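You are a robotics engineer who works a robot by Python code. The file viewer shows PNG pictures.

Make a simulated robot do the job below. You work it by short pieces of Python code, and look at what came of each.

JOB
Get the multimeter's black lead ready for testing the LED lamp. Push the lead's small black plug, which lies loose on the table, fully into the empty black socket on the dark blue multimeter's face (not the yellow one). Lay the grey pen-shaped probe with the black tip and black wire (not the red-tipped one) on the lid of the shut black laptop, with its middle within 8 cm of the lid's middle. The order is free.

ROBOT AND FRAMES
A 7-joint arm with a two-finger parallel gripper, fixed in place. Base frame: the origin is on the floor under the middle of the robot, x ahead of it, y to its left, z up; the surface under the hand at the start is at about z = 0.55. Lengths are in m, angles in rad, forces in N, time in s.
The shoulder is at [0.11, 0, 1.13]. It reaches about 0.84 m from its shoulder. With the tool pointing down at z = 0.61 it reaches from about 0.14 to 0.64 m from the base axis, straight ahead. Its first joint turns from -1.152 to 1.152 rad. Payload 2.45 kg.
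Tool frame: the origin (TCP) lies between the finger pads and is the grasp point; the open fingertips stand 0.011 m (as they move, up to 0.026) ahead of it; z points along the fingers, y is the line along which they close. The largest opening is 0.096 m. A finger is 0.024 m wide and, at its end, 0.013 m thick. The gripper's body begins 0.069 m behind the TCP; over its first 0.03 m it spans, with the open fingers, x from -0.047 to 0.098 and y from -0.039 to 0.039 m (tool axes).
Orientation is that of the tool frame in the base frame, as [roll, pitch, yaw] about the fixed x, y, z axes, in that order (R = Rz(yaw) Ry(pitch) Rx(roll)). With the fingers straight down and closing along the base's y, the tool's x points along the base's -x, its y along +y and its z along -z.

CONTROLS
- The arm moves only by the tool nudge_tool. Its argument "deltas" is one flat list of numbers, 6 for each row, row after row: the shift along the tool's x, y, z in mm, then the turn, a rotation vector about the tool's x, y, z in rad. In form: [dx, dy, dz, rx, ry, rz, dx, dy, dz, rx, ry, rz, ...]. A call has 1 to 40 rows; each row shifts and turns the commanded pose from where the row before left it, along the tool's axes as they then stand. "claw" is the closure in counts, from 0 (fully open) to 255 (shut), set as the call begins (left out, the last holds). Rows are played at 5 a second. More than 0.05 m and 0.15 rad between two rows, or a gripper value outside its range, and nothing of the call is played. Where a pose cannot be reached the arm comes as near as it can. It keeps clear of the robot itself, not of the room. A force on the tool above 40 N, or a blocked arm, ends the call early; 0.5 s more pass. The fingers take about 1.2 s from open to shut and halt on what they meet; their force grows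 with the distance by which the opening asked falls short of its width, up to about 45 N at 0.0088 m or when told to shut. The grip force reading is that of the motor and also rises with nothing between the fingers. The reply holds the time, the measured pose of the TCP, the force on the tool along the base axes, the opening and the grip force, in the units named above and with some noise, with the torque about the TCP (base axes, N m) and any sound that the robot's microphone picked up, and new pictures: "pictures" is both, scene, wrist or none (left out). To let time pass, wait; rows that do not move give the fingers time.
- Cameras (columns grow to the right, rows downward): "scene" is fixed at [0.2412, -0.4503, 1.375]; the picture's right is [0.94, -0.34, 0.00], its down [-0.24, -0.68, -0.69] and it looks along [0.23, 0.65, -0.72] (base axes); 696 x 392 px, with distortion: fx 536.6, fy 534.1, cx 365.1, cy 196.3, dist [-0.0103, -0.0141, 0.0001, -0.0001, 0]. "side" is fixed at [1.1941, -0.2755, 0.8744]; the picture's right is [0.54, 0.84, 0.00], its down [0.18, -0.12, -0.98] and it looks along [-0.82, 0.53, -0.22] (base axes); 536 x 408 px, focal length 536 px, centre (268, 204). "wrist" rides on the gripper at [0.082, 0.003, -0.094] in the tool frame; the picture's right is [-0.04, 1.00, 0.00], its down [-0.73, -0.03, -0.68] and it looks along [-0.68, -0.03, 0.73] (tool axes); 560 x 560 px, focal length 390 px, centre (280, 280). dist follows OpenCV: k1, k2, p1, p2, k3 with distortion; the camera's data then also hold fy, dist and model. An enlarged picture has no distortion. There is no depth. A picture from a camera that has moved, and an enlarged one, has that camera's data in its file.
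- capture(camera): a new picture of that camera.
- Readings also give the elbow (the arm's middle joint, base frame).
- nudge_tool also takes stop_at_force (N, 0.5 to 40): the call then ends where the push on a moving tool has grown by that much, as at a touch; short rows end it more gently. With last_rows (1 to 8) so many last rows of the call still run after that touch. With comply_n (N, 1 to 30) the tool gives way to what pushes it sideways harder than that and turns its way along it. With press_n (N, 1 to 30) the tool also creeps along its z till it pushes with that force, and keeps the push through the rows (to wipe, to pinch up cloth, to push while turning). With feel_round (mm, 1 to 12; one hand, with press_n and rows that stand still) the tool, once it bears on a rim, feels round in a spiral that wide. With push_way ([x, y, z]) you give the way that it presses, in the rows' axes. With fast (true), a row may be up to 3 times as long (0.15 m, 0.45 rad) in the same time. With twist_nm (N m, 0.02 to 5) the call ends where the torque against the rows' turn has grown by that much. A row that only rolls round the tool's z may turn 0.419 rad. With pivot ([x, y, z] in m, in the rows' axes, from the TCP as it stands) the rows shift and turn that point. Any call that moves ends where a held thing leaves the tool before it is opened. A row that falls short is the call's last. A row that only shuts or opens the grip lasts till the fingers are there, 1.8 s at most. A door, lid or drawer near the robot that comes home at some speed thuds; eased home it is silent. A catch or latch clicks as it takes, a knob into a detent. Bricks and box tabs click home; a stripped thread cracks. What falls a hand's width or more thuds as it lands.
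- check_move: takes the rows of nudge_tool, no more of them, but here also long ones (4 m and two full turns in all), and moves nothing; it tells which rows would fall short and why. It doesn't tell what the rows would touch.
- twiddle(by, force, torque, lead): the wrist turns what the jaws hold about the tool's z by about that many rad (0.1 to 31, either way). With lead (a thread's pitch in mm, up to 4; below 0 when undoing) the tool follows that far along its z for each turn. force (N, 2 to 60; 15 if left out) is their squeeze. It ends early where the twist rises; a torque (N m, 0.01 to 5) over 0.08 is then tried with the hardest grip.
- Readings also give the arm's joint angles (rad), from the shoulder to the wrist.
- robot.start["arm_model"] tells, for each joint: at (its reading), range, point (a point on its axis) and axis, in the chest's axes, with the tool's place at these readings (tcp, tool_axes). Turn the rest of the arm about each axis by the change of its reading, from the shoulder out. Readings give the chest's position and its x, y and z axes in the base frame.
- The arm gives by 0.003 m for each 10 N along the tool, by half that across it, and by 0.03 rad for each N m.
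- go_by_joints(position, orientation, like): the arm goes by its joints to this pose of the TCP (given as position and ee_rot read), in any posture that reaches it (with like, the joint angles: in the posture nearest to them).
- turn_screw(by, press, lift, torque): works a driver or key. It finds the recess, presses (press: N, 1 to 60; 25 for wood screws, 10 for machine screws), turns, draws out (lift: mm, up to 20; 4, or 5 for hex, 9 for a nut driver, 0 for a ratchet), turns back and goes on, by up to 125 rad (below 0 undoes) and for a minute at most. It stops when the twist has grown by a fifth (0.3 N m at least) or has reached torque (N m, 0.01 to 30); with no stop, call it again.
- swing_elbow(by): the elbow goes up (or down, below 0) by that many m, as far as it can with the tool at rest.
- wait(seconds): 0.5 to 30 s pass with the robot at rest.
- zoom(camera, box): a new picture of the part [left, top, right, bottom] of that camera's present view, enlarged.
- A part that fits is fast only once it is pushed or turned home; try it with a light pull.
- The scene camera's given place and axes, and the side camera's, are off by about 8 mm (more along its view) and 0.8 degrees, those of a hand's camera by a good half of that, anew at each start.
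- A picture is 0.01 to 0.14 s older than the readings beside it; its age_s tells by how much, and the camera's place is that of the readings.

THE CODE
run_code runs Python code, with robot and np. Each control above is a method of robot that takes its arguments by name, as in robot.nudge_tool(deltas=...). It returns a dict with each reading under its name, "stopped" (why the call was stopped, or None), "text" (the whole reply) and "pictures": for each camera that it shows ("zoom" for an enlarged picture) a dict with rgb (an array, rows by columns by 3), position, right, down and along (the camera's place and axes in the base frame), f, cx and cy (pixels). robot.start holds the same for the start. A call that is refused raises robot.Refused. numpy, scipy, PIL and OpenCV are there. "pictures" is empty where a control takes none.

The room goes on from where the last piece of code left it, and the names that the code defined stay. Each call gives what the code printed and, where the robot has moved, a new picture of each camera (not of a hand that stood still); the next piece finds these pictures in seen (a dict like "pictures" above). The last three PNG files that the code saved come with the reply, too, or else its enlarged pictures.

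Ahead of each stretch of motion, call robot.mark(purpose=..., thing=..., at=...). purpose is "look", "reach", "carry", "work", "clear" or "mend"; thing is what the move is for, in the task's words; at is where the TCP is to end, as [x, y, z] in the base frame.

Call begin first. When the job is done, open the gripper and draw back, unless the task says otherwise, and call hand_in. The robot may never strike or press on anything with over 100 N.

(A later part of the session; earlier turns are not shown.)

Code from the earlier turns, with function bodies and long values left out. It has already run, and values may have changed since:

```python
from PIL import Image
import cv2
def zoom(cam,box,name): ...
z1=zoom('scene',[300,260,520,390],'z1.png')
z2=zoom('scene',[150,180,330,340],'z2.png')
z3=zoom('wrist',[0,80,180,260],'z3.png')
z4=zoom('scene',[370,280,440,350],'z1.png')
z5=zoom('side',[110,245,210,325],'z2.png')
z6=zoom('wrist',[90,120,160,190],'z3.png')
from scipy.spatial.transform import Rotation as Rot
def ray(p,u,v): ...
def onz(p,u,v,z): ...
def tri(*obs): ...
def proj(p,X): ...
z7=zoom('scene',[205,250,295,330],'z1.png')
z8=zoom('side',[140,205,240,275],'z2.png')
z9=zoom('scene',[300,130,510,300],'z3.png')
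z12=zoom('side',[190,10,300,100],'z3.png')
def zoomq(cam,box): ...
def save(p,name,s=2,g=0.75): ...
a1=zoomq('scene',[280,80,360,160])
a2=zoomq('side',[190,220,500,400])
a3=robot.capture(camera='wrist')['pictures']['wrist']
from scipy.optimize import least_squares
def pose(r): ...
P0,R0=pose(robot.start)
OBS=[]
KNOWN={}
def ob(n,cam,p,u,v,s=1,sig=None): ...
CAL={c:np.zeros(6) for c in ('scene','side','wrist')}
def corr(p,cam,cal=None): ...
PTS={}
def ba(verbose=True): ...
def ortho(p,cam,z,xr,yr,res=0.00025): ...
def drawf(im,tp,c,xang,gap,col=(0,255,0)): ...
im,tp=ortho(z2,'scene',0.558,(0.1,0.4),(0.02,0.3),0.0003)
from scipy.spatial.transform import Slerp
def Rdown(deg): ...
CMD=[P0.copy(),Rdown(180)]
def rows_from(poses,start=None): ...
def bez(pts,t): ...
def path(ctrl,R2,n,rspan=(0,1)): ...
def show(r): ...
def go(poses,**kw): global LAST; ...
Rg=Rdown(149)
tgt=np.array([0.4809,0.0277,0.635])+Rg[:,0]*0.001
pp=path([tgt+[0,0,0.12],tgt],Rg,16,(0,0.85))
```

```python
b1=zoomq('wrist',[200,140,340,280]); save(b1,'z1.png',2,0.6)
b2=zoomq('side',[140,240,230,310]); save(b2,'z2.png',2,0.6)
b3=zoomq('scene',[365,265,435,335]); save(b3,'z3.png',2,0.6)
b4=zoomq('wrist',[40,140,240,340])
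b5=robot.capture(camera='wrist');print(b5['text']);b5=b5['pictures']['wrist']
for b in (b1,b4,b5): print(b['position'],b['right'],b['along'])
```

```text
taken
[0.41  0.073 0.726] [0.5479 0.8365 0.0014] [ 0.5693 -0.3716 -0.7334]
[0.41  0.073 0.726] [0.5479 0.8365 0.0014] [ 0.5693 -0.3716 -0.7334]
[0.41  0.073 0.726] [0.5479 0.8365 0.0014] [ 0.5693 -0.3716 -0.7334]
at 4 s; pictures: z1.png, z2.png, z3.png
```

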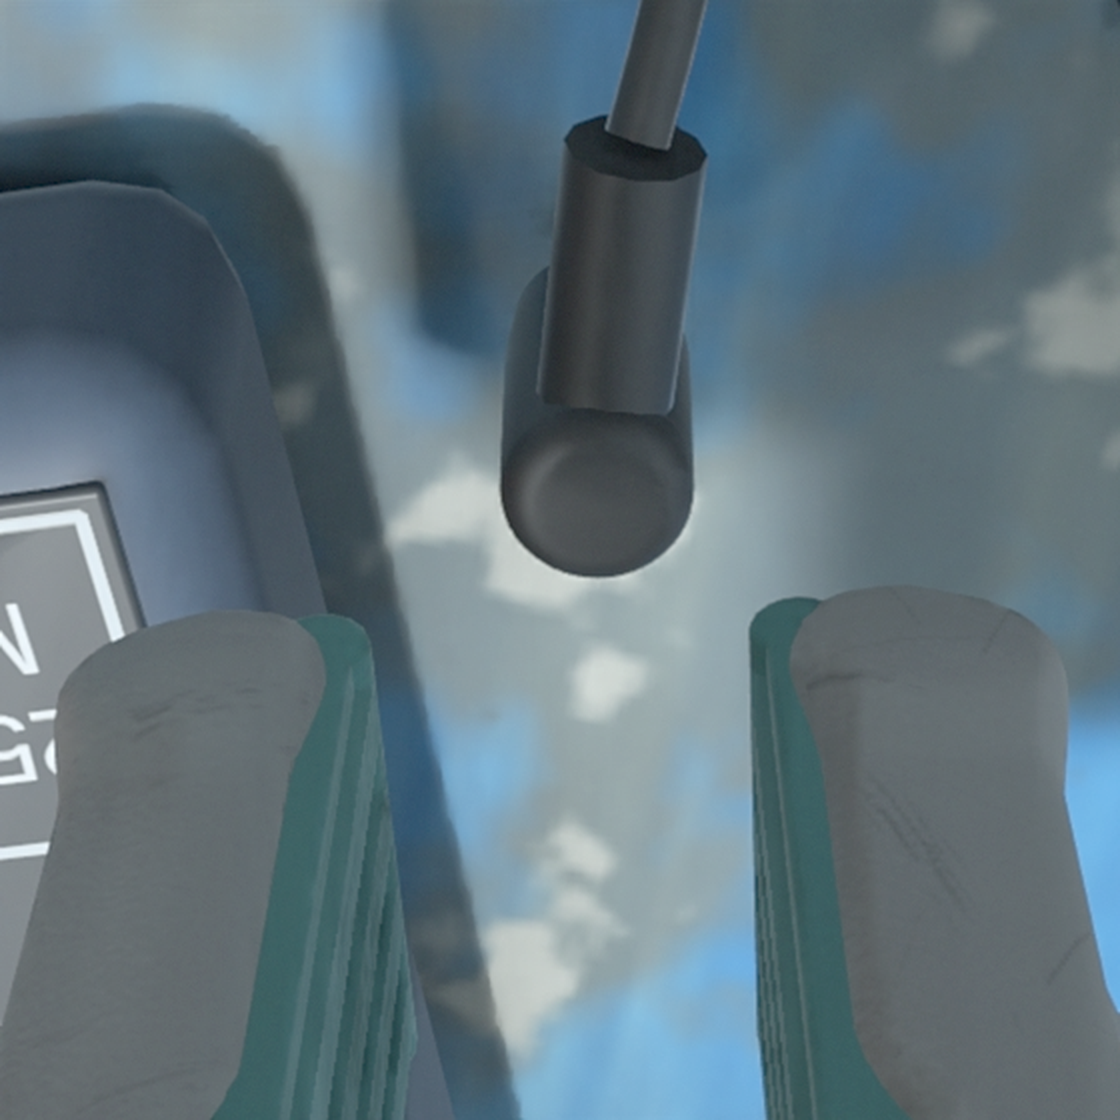

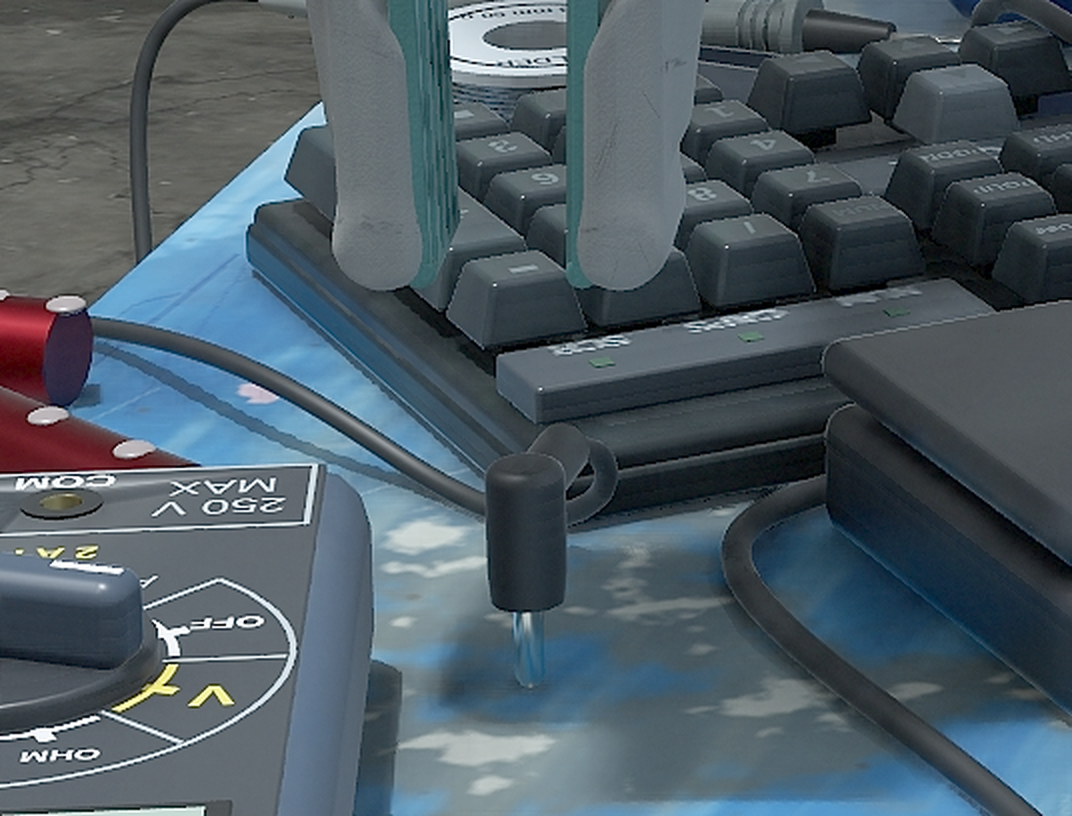

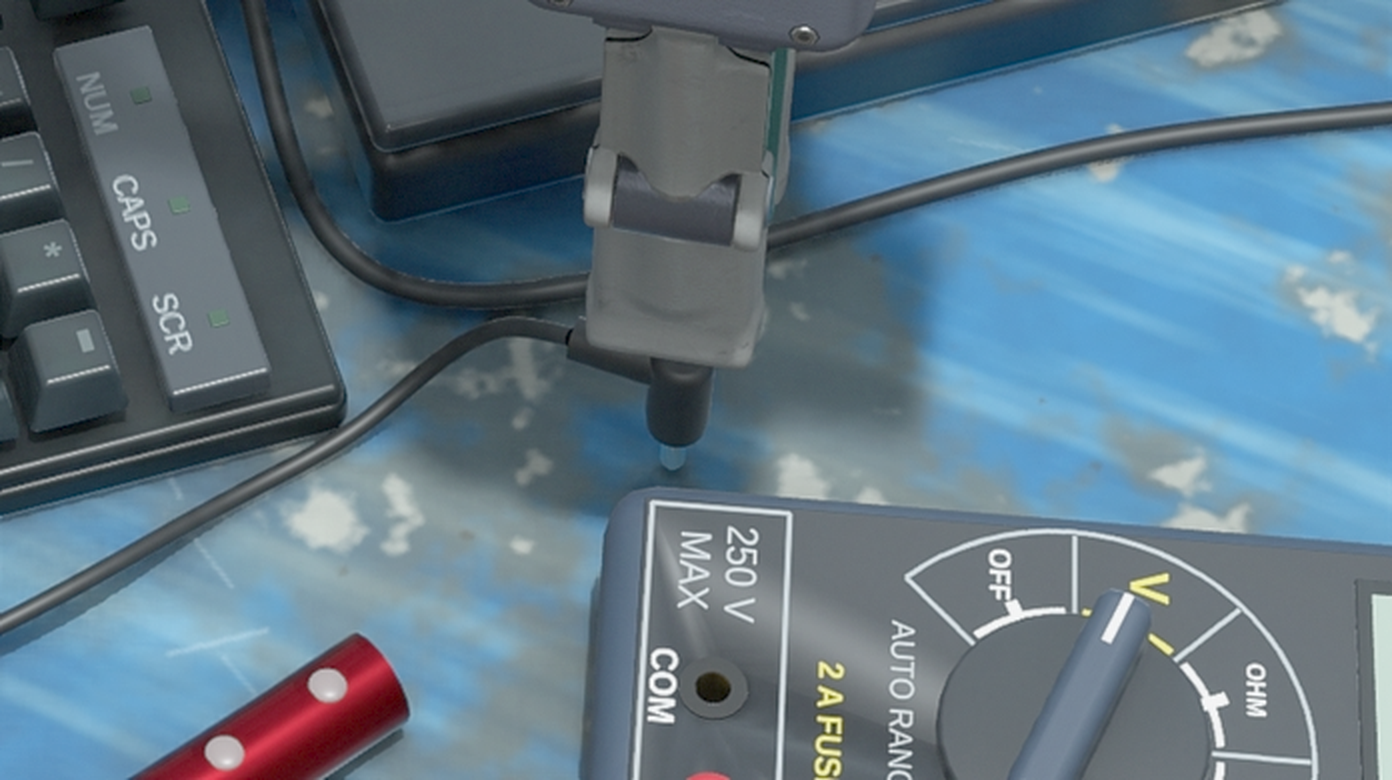

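```python
save(b4,'z1.png',2,0.7)
b6=zoomq('wrist',[0,0,260,260]); save(b6,'z2.png',2,0.7)
```

```text
at 4 s; pictures: z1.png, z2.png
```

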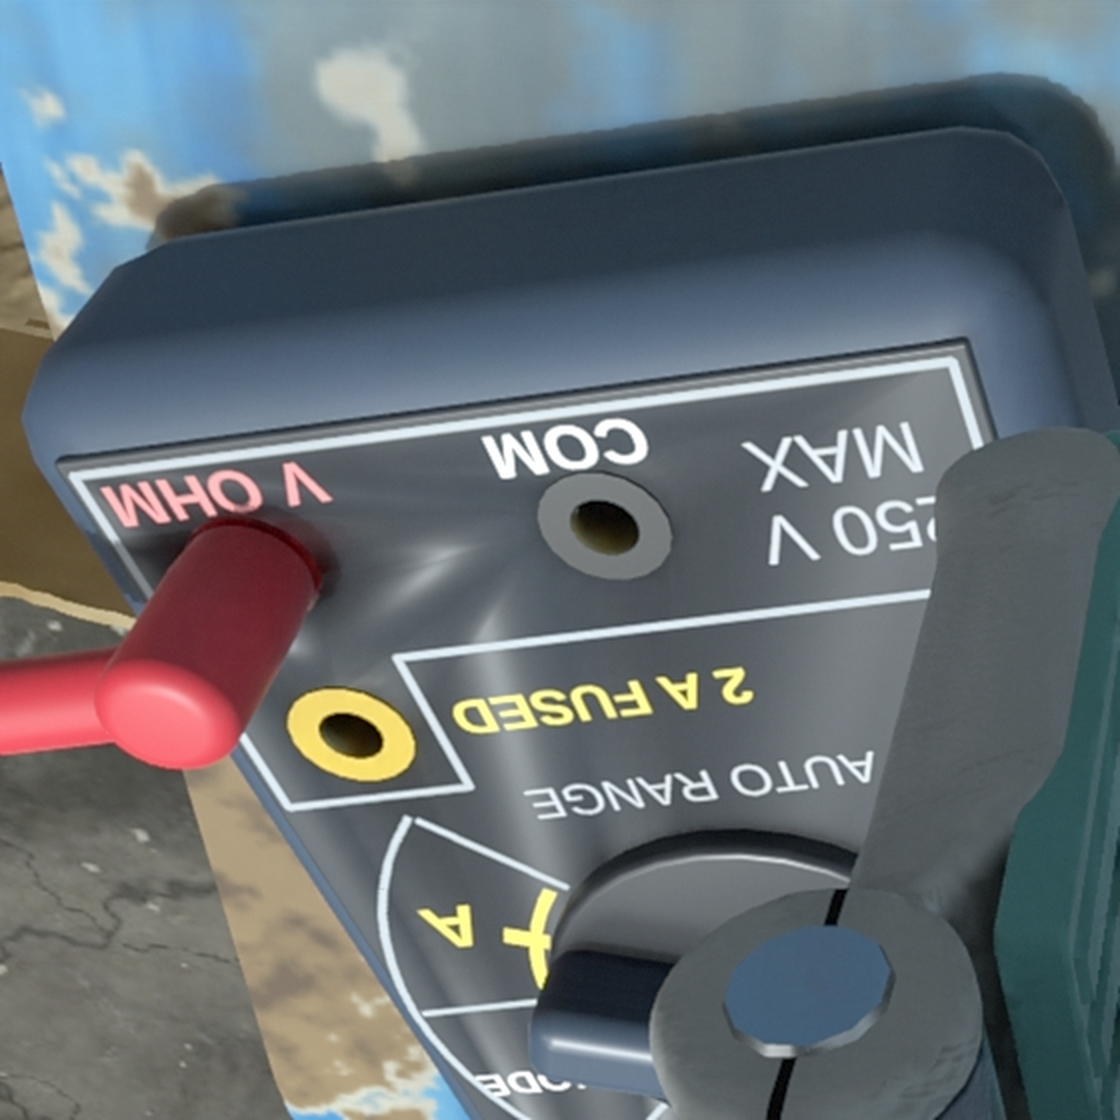

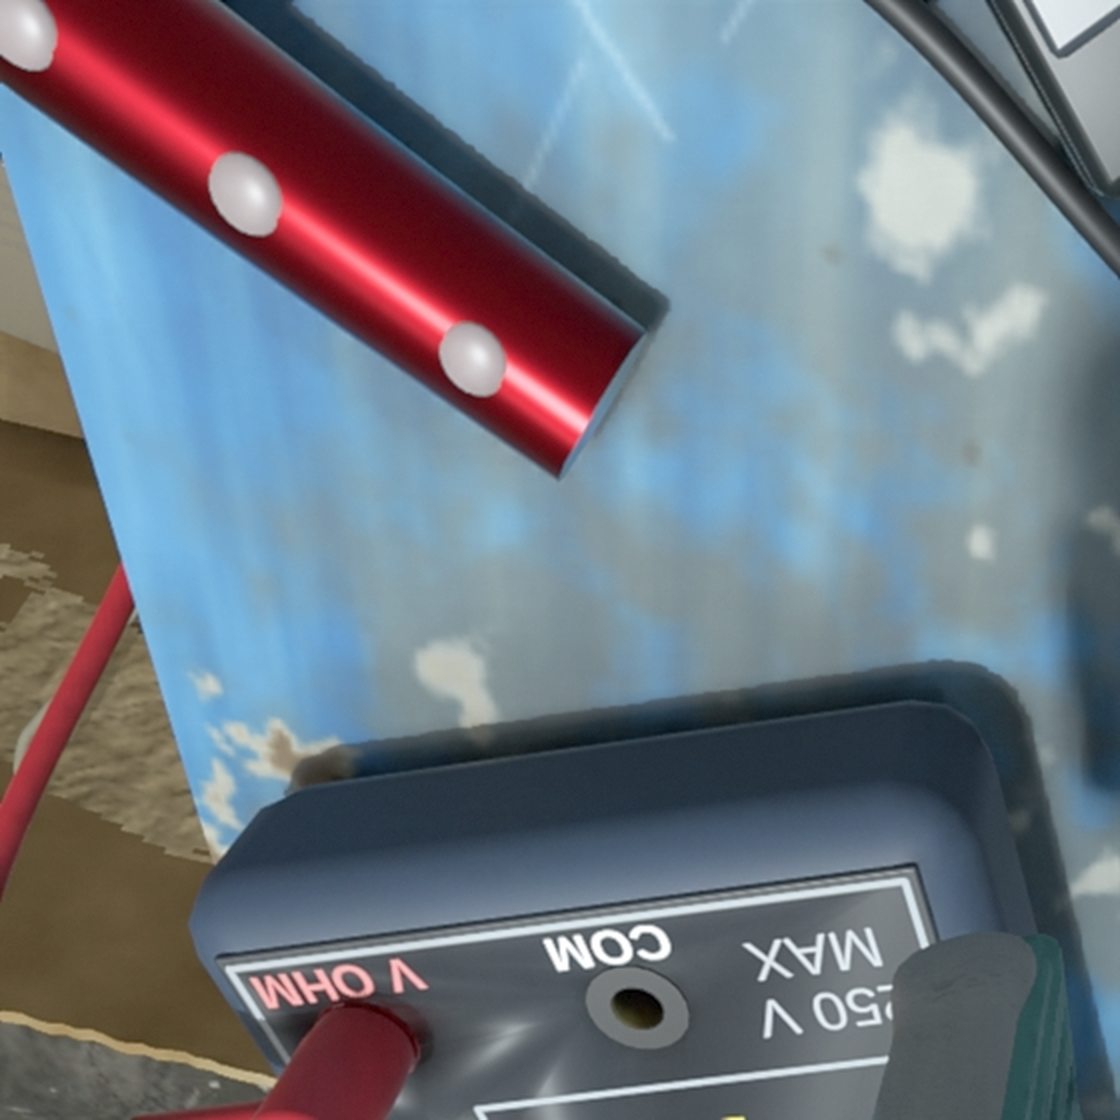

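```python
P1,R1=pose(LAST)
ob('ptop','wrist',b1,596,508,2);ob('rel','wrist',b1,636,148,2)
ob('sock','wrist',b4,605,526,2);ob('yel','wrist',b4,351,735,2);ob('rtop','wrist',b4,163,724,2,2)
ob('dot1','wrist',b6,473,359,2);ob('dot1','side',b2,133,449,2);ob('dot1','scene',b3,327,685,2)
ob('dot2','wrist',b6,246,194,2);ob('dot2','side',b2,48,415,2);ob('dot2','scene',b3,224,752,2)
ob('c1','wrist',b4,953,361,2);ob('c1','scene',b3,651,502,2);ob('c1','side',b2,317,467,2)
ob('sock','scene',b3,714,687,2);ob('sock','side',b2,60,501,2)
ob('ptip','scene',b3,672,466,2);ob('ptip','side',b2,529,687,2);ob('ptop','side',b2,525,461,2)
ob('scr','scene',b3,218,319,2);ob('scr','side',b2,602,362,2)
ba()
for n in ('ptop','ptip','rel','sock','rtop','c1'): print(n,R1.T@(PTS[n]-P1)*1000)
# fingers drawn
def overlay(p,cam,P,R,gap,tipz,name,g=0.6,extra=()):
    q=corr(p,cam);im=(p['rgb']/255.)**g*255
    im=cv2.resize(im.astype(np.uint8),None,fx=2,fy=2,interpolation=cv2.INTER_CUBIC)
    for s in(1,-1):
        c={(i,j,k):tuple(int(round(x)) for x in 2*proj(q,P+R@np.array([i*.012,s*(gap/2+j*.013),tipz-k*.02]))) for i in(1,-1) for j in(0,1) for k in(0,1)}
        for a in c:
            for b in c:
                if sum(x!=y for x,y in zip(a,b))==1: cv2.line(im,c[a],c[b],(255,255,0),1)
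    for X in extra: cv2.drawMarker(im,tuple(int(round(x)) for x in 2*proj(q,X)),(255,0,255),cv2.MARKER_CROSS,16,1)
    Image.fromarray(im).save(name)
ex=[PTS['ptop'],PTS['ptip'],PTS['sock']]
overlay(b1,'wrist',P1,R1,.0163,.025,'z1.png',extra=ex);overlay(b2,'side',P1,R1,.0163,.025,'z2.png',extra=ex);overlay(b3,'scene',P1,R1,.0163,.025,'z3.png',extra=ex)
```

```text
{'scene': array([ 0.0062, -0.0005,  0.0039,  0.0077, -0.0008,  0.0074]), 'side': array([-0.0047,  0.0061, -0.0078,  0.0036,  0.0015, -0.0077]), 'wrist': array([ 0.0019, -0.005 , -0.0014,  0.0105, -0.0006,  0.0073])}
L1 [0.4501 0.087  0.5763] sd [0.0011 0.0009 0.0012] [('sc', 2.6), ('si', 1.0), ('wr', 1.3)]
L2 [0.6712 0.0751 0.5747] sd [0.0014 0.0011 0.0014] [('sc', 0.4), ('si', 0.2), ('wr', 0.4)]
L3 [0.6886 0.4013 0.576 ] sd [0.002  0.0022 0.0016] [('sc', 0.3), ('si', 0.1)]
L4 [0.4663 0.4122 0.576 ] sd [0.0024 0.0029 0.0047] [('sc', 0.9), ('wr', 0.5)]
c1 [0.4641 0.0049 0.5795] sd [0.0008 0.0008 0.0011] [('wr', 0.2), ('sc', 0.5), ('si', 0.7)]
dot1 [0.4087 0.0003 0.5651] sd [0.0007 0.0008 0.0011] [('sc', 0.2), ('wr', 0.8), ('wr', 0.3), ('si', 0.3), ('sc', 0.1)]
dot2 [ 0.39   -0.0051  0.5652] sd [0.0007 0.0008 0.0011] [('wr', 0.1), ('si', 0.3), ('sc', 0.2)]
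fLf [0.4016 0.1456 0.8645] sd [0.0008 0.0007 0.0007] [('wr', 0.5), ('si', 0.2)]
fLn [0.3788 0.1453 0.8642] sd [0.0008 0.0008 0.0009] [('wr', 0.3)]
fRf [0.4022 0.2426 0.8644] sd [0.0008 0.0007 0.0007] [('wr', 0.4), ('si', 0.6)]
fRn [0.3782 0.2426 0.8646] sd [0.0008 0.0007 0.0007] [('wr', 0.7), ('si', 0.2), ('sc', 0.7)]
iron [0.7599 0.3134 0.5851] sd [0.0017 0.0015 0.0015] [('sc', 0.5), ('si', 0.2), ('wr', 0.2)]
ironb [0.7699 0.1224 0.5857] sd [0.0016 0.0014 0.0015] [('sc', 2.1), ('si', 0.5), ('wr', 1.1)]
pb [0.2389 0.1671 0.5627] sd [0.0011 0.0013 0.0014] [('sc', 0.1), ('si', 0.1)]
pcone [0.2657 0.1905 0.5591] sd [0.0012 0.0013 0.0014] [('sc', 1.1), ('si', 1.1)]
prear [0.1752 0.1122 0.556 ] sd [0.0011 0.0014 0.0016] [('sc', 0.9), ('si', 1.0)]
ptip [0.4781 0.0279 0.5483] sd [0.0009 0.0008 0.0011] [('sc', 0.5), ('si', 0.2), ('sc', 0.3), ('si', 0.4)]
ptop [0.4786 0.028  0.58  ] sd [0.0008 0.0007 0.0011] [('sc', 0.4), ('si', 0.5), ('wr', 0.4), ('wr', 0.3), ('si', 0.5)]
rel [0.4648 0.0396 0.5754] sd [0.0008 0.0007 0.0013] [('sc', 0.1), ('wr', 1.0), ('wr', 0.4)]
rtop [ 0.4475 -0.0551  0.5989] sd [0.0008 0.0009 0.001 ] [('sc', 0.3), ('si', 0.6), ('wr', 0.2), ('wr', 0.2)]
scr [0.4149 0.068  0.567 ] sd [0.0008 0.0008 0.0011] [('sc', 0.1), ('wr', 0.3), ('si', 0.1), ('sc', 0.3), ('si', 0.2)]
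sock [ 0.4602 -0.0283  0.5796] sd [0.0007 0.0008 0.001 ] [('sc', 0.6), ('si', 0.5), ('wr', 0.4), ('wr', 0.3), ('sc', 0.6), ('si', 0.4)]
spool [0.27   0.1226 0.5705] sd [0.001  0.0011 0.0013] [('sc', 0.0), ('si', 0.0)]
yel [ 0.4636 -0.0628  0.5798] sd [0.0008 0.0009 0.001 ] [('sc', 0.4), ('si', 0.3), ('wr', 1.1), ('wr', 0.4)]
ptop [ 1.7085 -1.8388 54.5237]
ptip [ 2.1578 -2.1313 86.2138]
rel [19.5022  1.0755 59.0891]
sock [-11.3342 -59.542   54.8423]
rtop [-14.2078 -89.0851  35.5759]
c1 [  2.3473 -29.1382  54.9851]
at 4 s; pictures: z1.png, z2.png, z3.png
```

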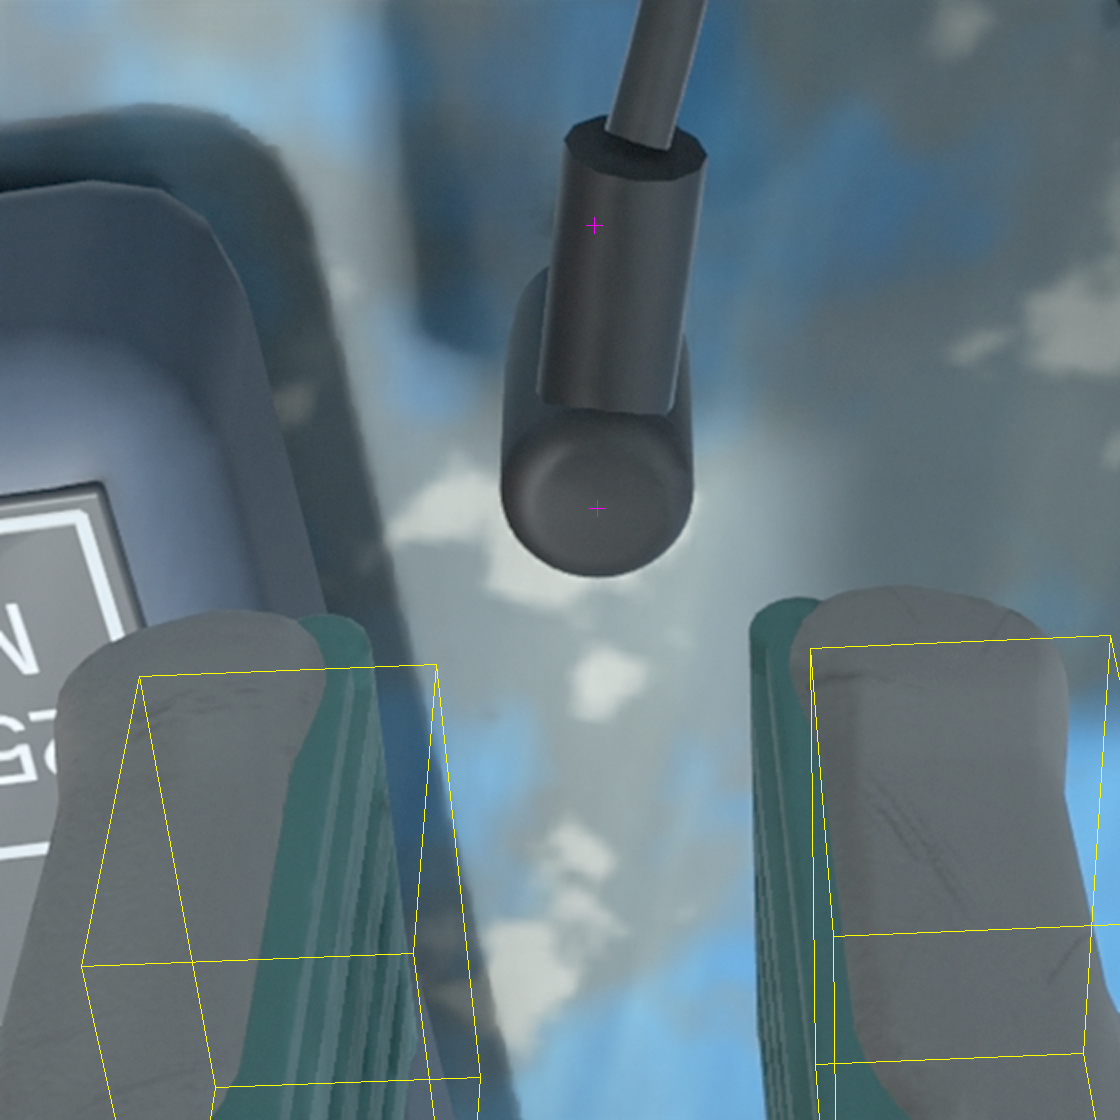

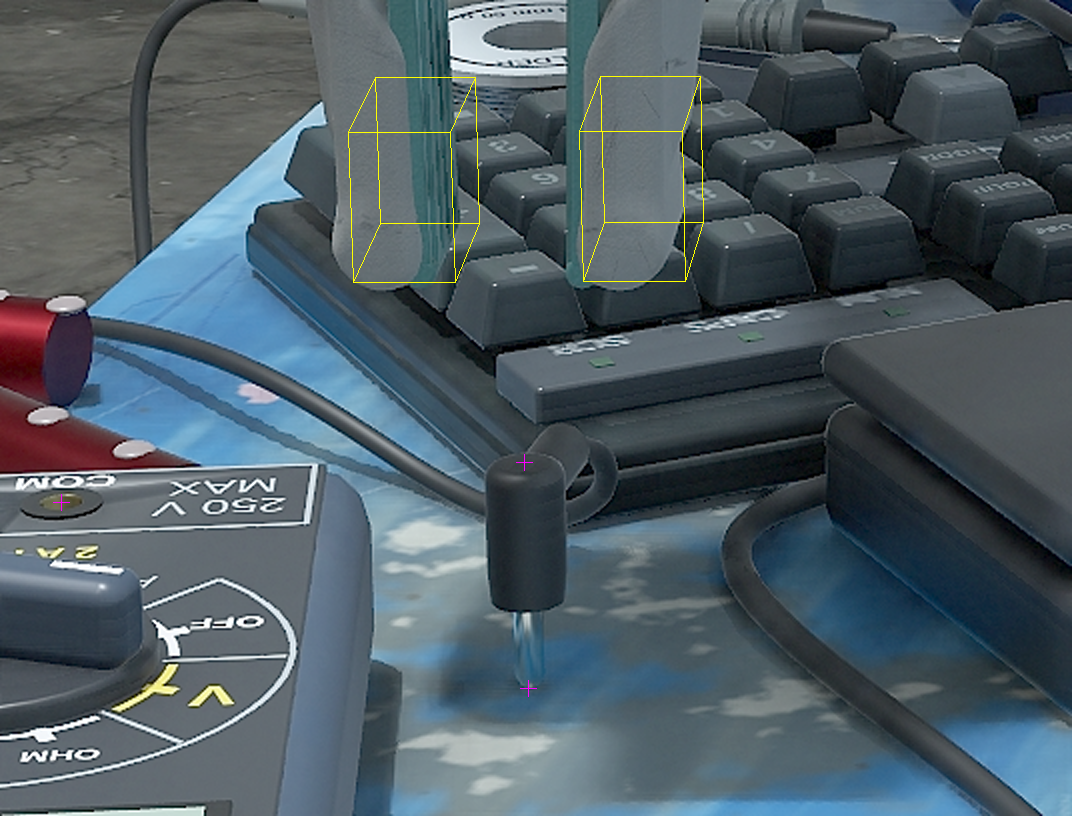

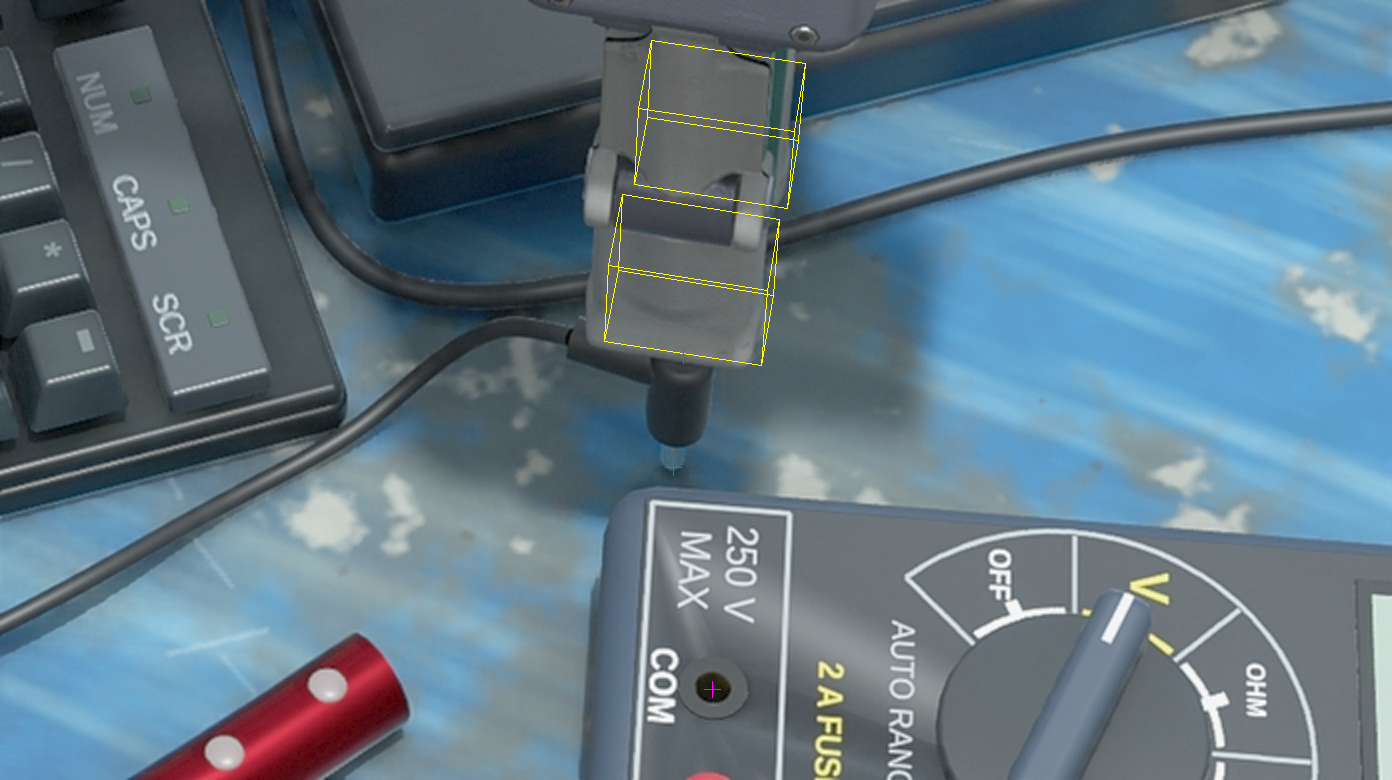

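```python
w4=corr(b4,'wrist');w1=corr(b1,'wrist');s2=corr(b2,'side')
ca=onz(w4,953/2,361/2,0.5793);cb=onz(w4,73/2,475/2,0.5793)
n=(ca-cb)/np.linalg.norm(ca-cb);print(ca,cb,np.degrees(np.arctan2(n[1],n[0])),np.linalg.norm(ca-cb))
t=np.array([-n[1],n[0],0]);pl=(2*PTS['ptop']+PTS['ptip'])/3
f=lambda X:np.round([(X-pl)@t*1000,(X-pl)@n*1000,X[2]*1000],1)
print('sock',f(PTS['sock']),'c1',f(ca),'red',f(PTS['rtop']))
for z in(0.549,0.553,0.556): print([f(onz(w1,u/2,v/2,z)) for u,v in[(250,305),(290,470),(325,610)]])
for z in(0.56,0.565,0.57): print([f(onz(s2,u/2,v/2,z)) for u,v in[(372,560),(373,640),(362,780)]])
print('plug dia',192/2/w1['f']*((PTS['ptop']-w1['position'])@w1['along']+0.002), 'relief',141/2/w1['f']*((PTS['rel']-w1['position'])@w1['along']))
b7=zoomq('side',[160,250,205,302]); save(b7,'z1.png',3,0.6);print(b7['f'])
for i in range(1): print(R0.T@(a3['position']-P0),R1.T@(b1['position']-P1))
```

```text
[0.4641 0.0047 0.5793] [ 0.4336 -0.0596  0.5793] 64.57152293688696 0.07119176203330287
sock [ -7.7 -58.6 579.6] c1 [  2.9 -27.1 579.3] red [ -7.7 -88.3 598.9]
[array([ -1.5, -21.7, 549. ]), array([-13.1, -21.7, 549. ]), array([-23.6, -21.7, 549. ])]
[array([  0.5, -20.9, 553. ]), array([-10.8, -20.9, 553. ]), array([-21.1, -20.9, 553. ])]
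[array([  2. , -20.3, 556. ]), array([ -9.1, -20.3, 556. ]), array([-19.3, -20.3, 556. ])]
[array([ 18.5, -21. , 560. ]), array([-10. , -19.5, 560. ]), array([-55.4, -18.7, 560. ])]
[array([  5.6, -20.3, 565. ]), array([-22.5, -18.8, 565. ]), array([-67.2, -17.9, 565. ])]
[array([ -7.4, -19.5, 570. ]), array([-34.9, -18. , 570. ]), array([-78.9, -17.2, 570. ])]
plug dia 0.010257297198002883 relief 0.0070525968959517
4209.7
[ 0.0822  0.0048 -0.0915] [ 0.0834  0.0017 -0.0917]
at 4 s; pictures: z1.png
```

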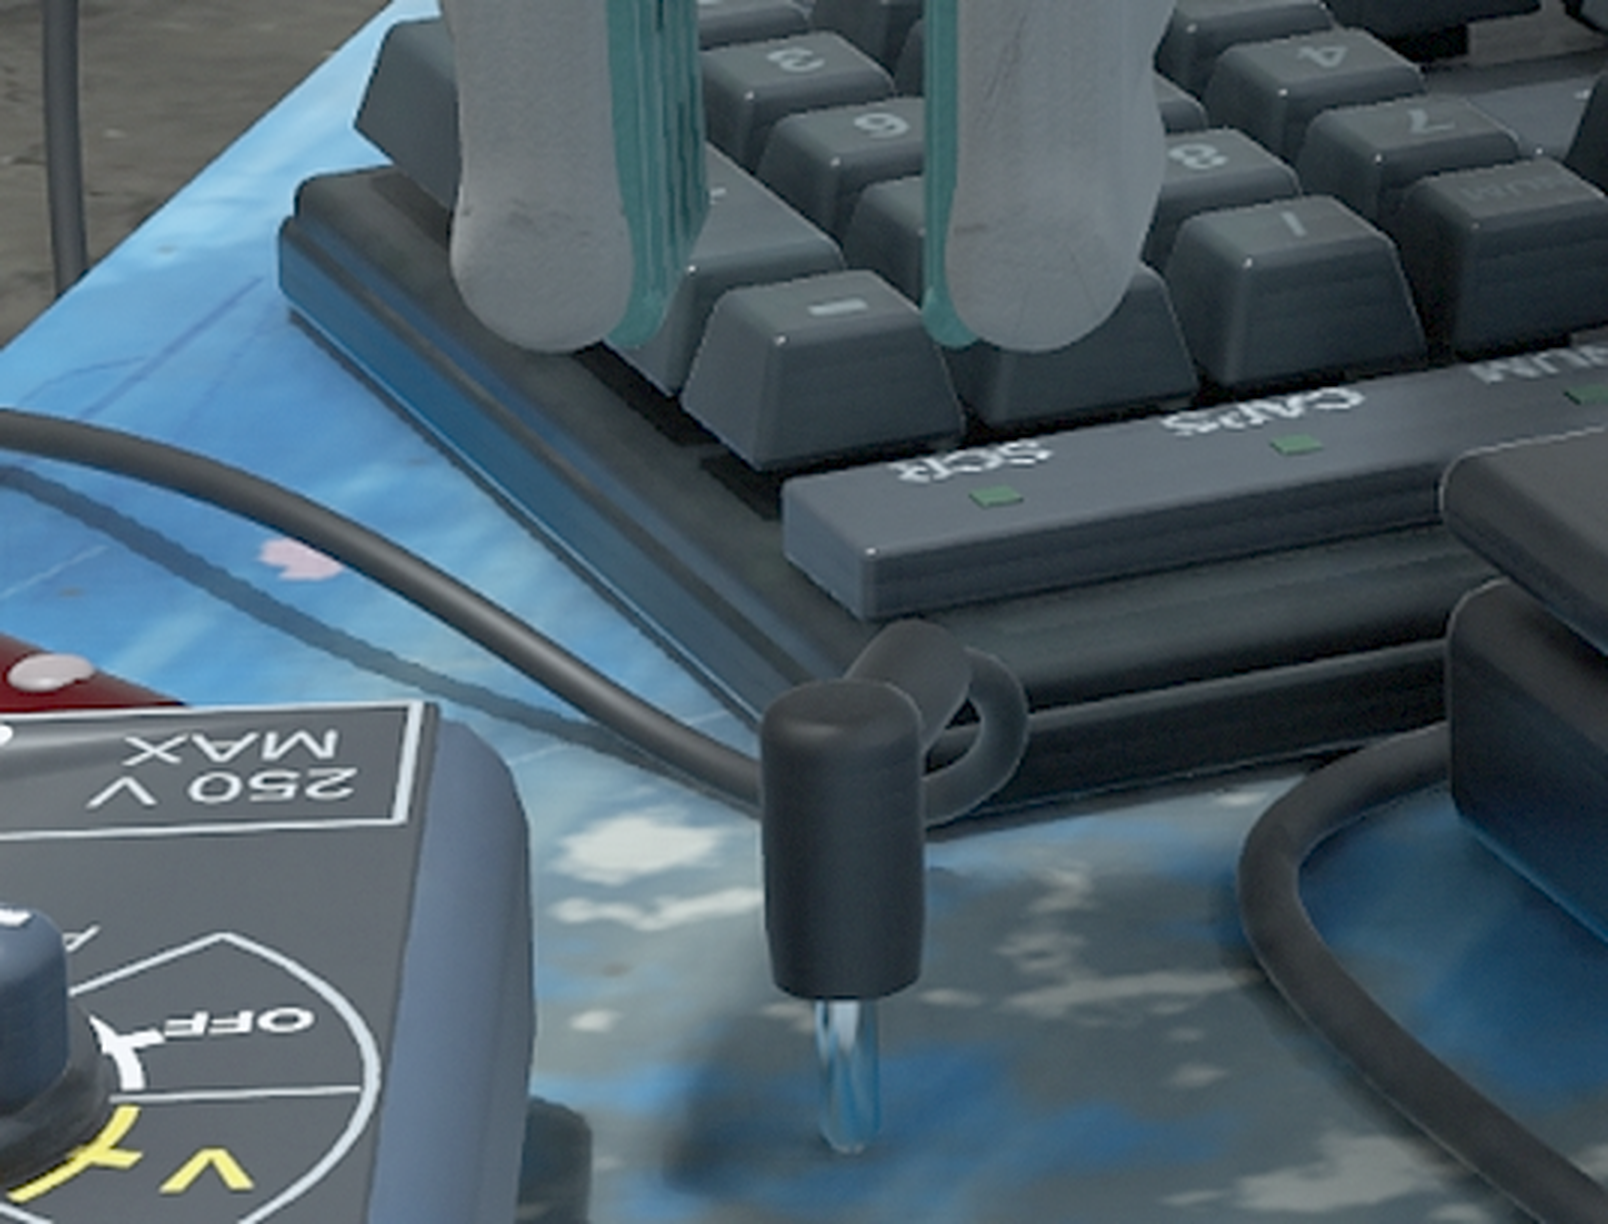

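```python
Pf=P1+R1@np.array([2.3,-2.7,1.0])/1000     # true TCP in the fit's frame
OFF=Pf-CMD[0]; print('fit minus commanded',OFF)
Rg=Rdown(154)
want=pl+0.0018*n-0.0003*t; want[2]=0.5815+0.025
tgt=want-OFF; print(tgt-CMD[0])
r=go(path([tgt+[0,0,0.012],tgt],Rg,6,(0,0.8)))
c1=zoomq('wrist',[200,170,340,310]); save(c1,'z1.png',2,0.6)
c2=zoomq('side',[160,250,205,302]); save(c2,'z2.png',3,0.6)
c3=zoomq('scene',[365,265,435,335]); save(c3,'z3.png',2,0.6)
```

```text
fit minus commanded [-0.0025 -0.0007 -0.0015]
[ 0.0019  0.0019 -0.027 ]
{'stopped': None, 'time_s': 5.1, 'position': [0.4819, 0.0307, 0.6078], 'ee_rot': [-3.141, -0.001, 2.687], 'contact_force': [0.3, -0.4, -0.1], 'wrist_torque': [-0.02, 0.01, -0.02], 'finger_gap': 0.0163, 'grasp_force': 0.1, 'joint angles': [-0.086, 1.52, -0.003, 1.548, 0.037, 0.075, 0.504]}
cmd [0.482  0.0301 0.608 ]
at 5 s; pictures: scene, wrist, side, z1.png, z2.png, z3.png
```

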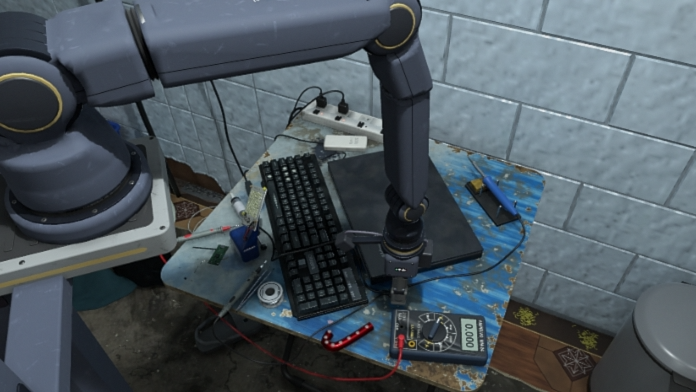

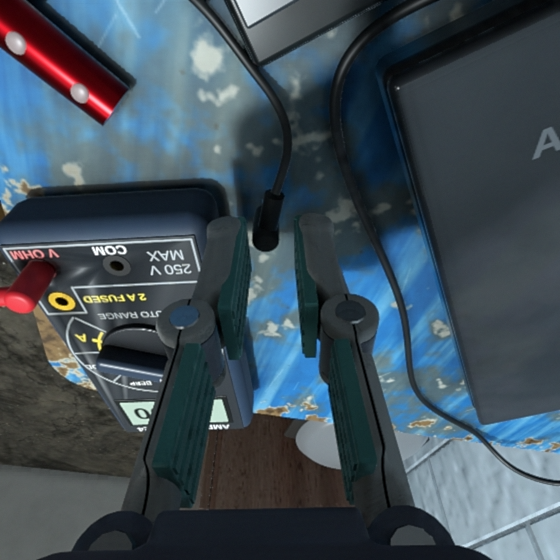

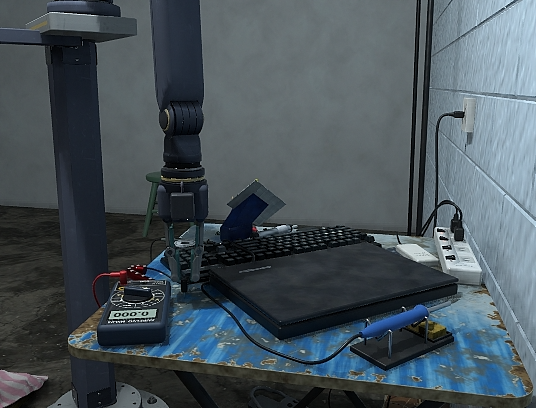

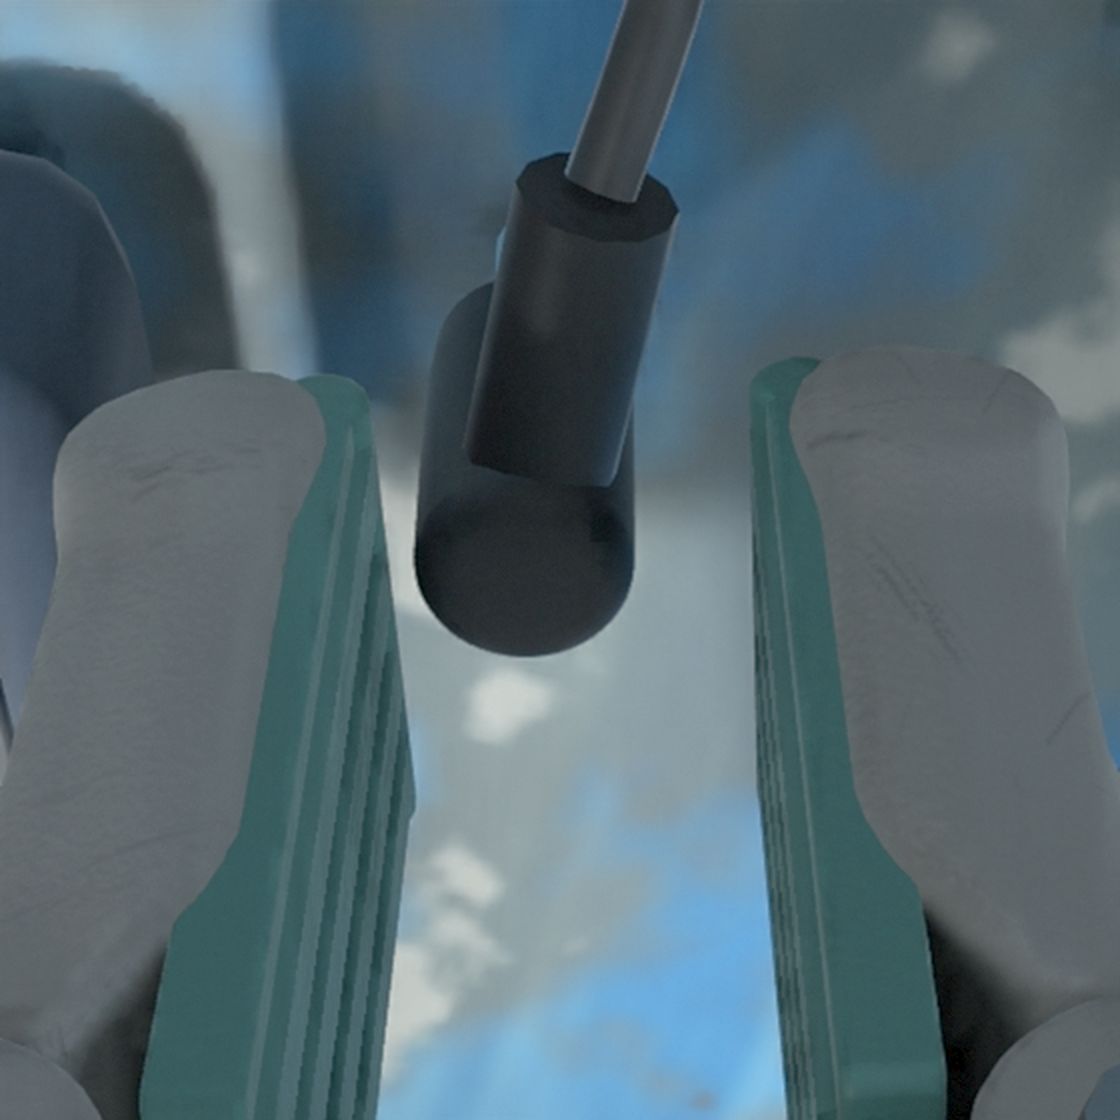

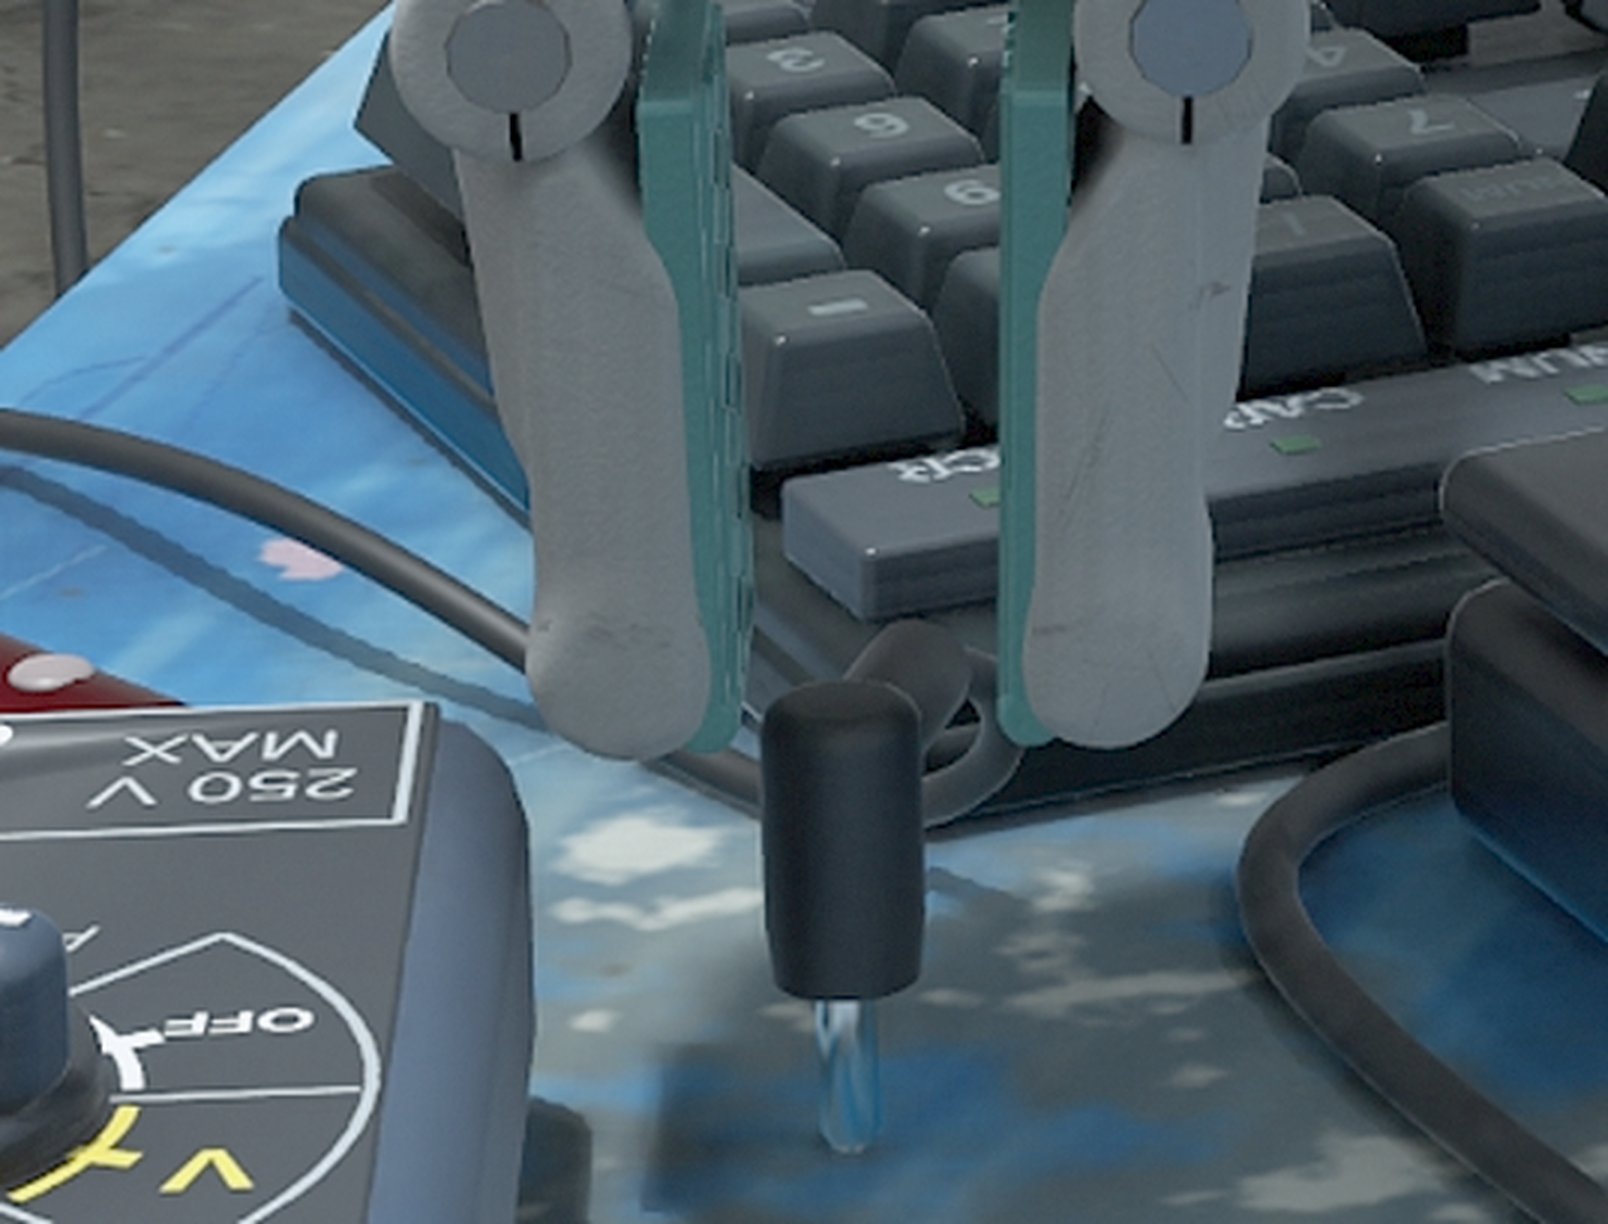

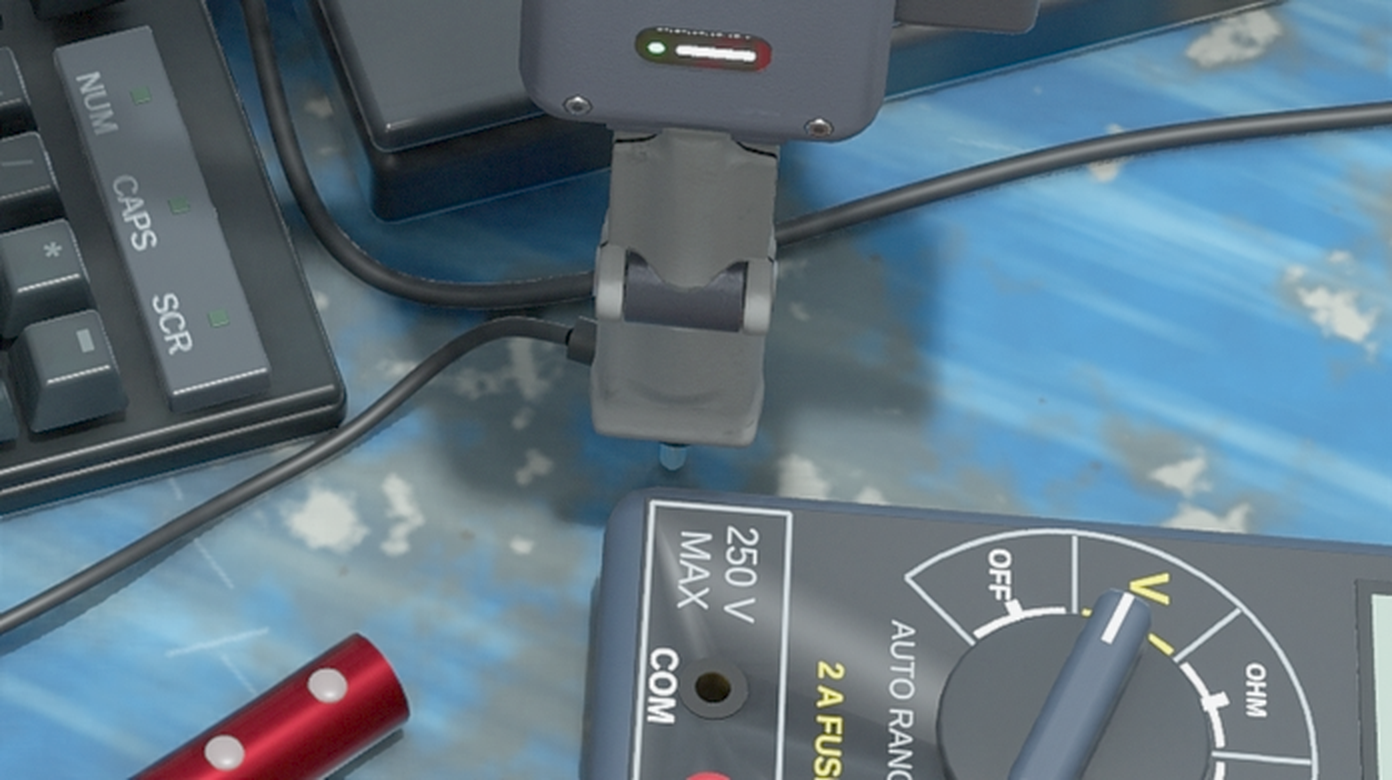

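```python
P2,R2=pose(LAST);CMD2=CMD[0].copy();c4=seen['wrist']
tgt=CMD[0]+0.0004*n+[0,0,-0.015]
r=go(path([tgt+[0,0,0.008],tgt],Rg,5),stop_at_force=6)
if not r['stopped']:
    r=go([(CMD[0],CMD[1])]*2,claw=255)
d1=zoomq('wrist',[200,170,340,310]); save(d1,'z1.png',2,0.6)
d2=zoomq('side',[160,250,205,302]); save(d2,'z2.png',3,0.6)
```

```text
{'stopped': None, 'time_s': 6.4, 'position': [0.4825, 0.0307, 0.5924], 'ee_rot': [-3.14, -0.001, 2.687], 'contact_force': [0.5, 1.3, -0.5], 'wrist_torque': [0.03, -0.01, 0.0], 'finger_gap': 0.0163, 'grasp_force': 0.2, 'joint angles': [-0.086, 1.567, -0.003, 1.494, 0.038, 0.082, 0.503]}
cmd [0.4822 0.0305 0.593 ]
{'stopped': None, 'time_s': 7.8, 'position': [0.4825, 0.0306, 0.5924], 'ee_rot': [-3.14, -0.001, 2.687], 'contact_force': [-0.4, -0.3, 0.3], 'wrist_torque': [-0.03, -0.02, -0.02], 'finger_gap': 0.0103, 'grasp_force': 45.2, 'joint angles': [-0.084, 1.567, -0.003, 1.494, 0.038, 0.082, 0.503]}
cmd [0.4822 0.0305 0.593 ]
at 8 s; pictures: scene, wrist, side, z1.png, z2.png
```

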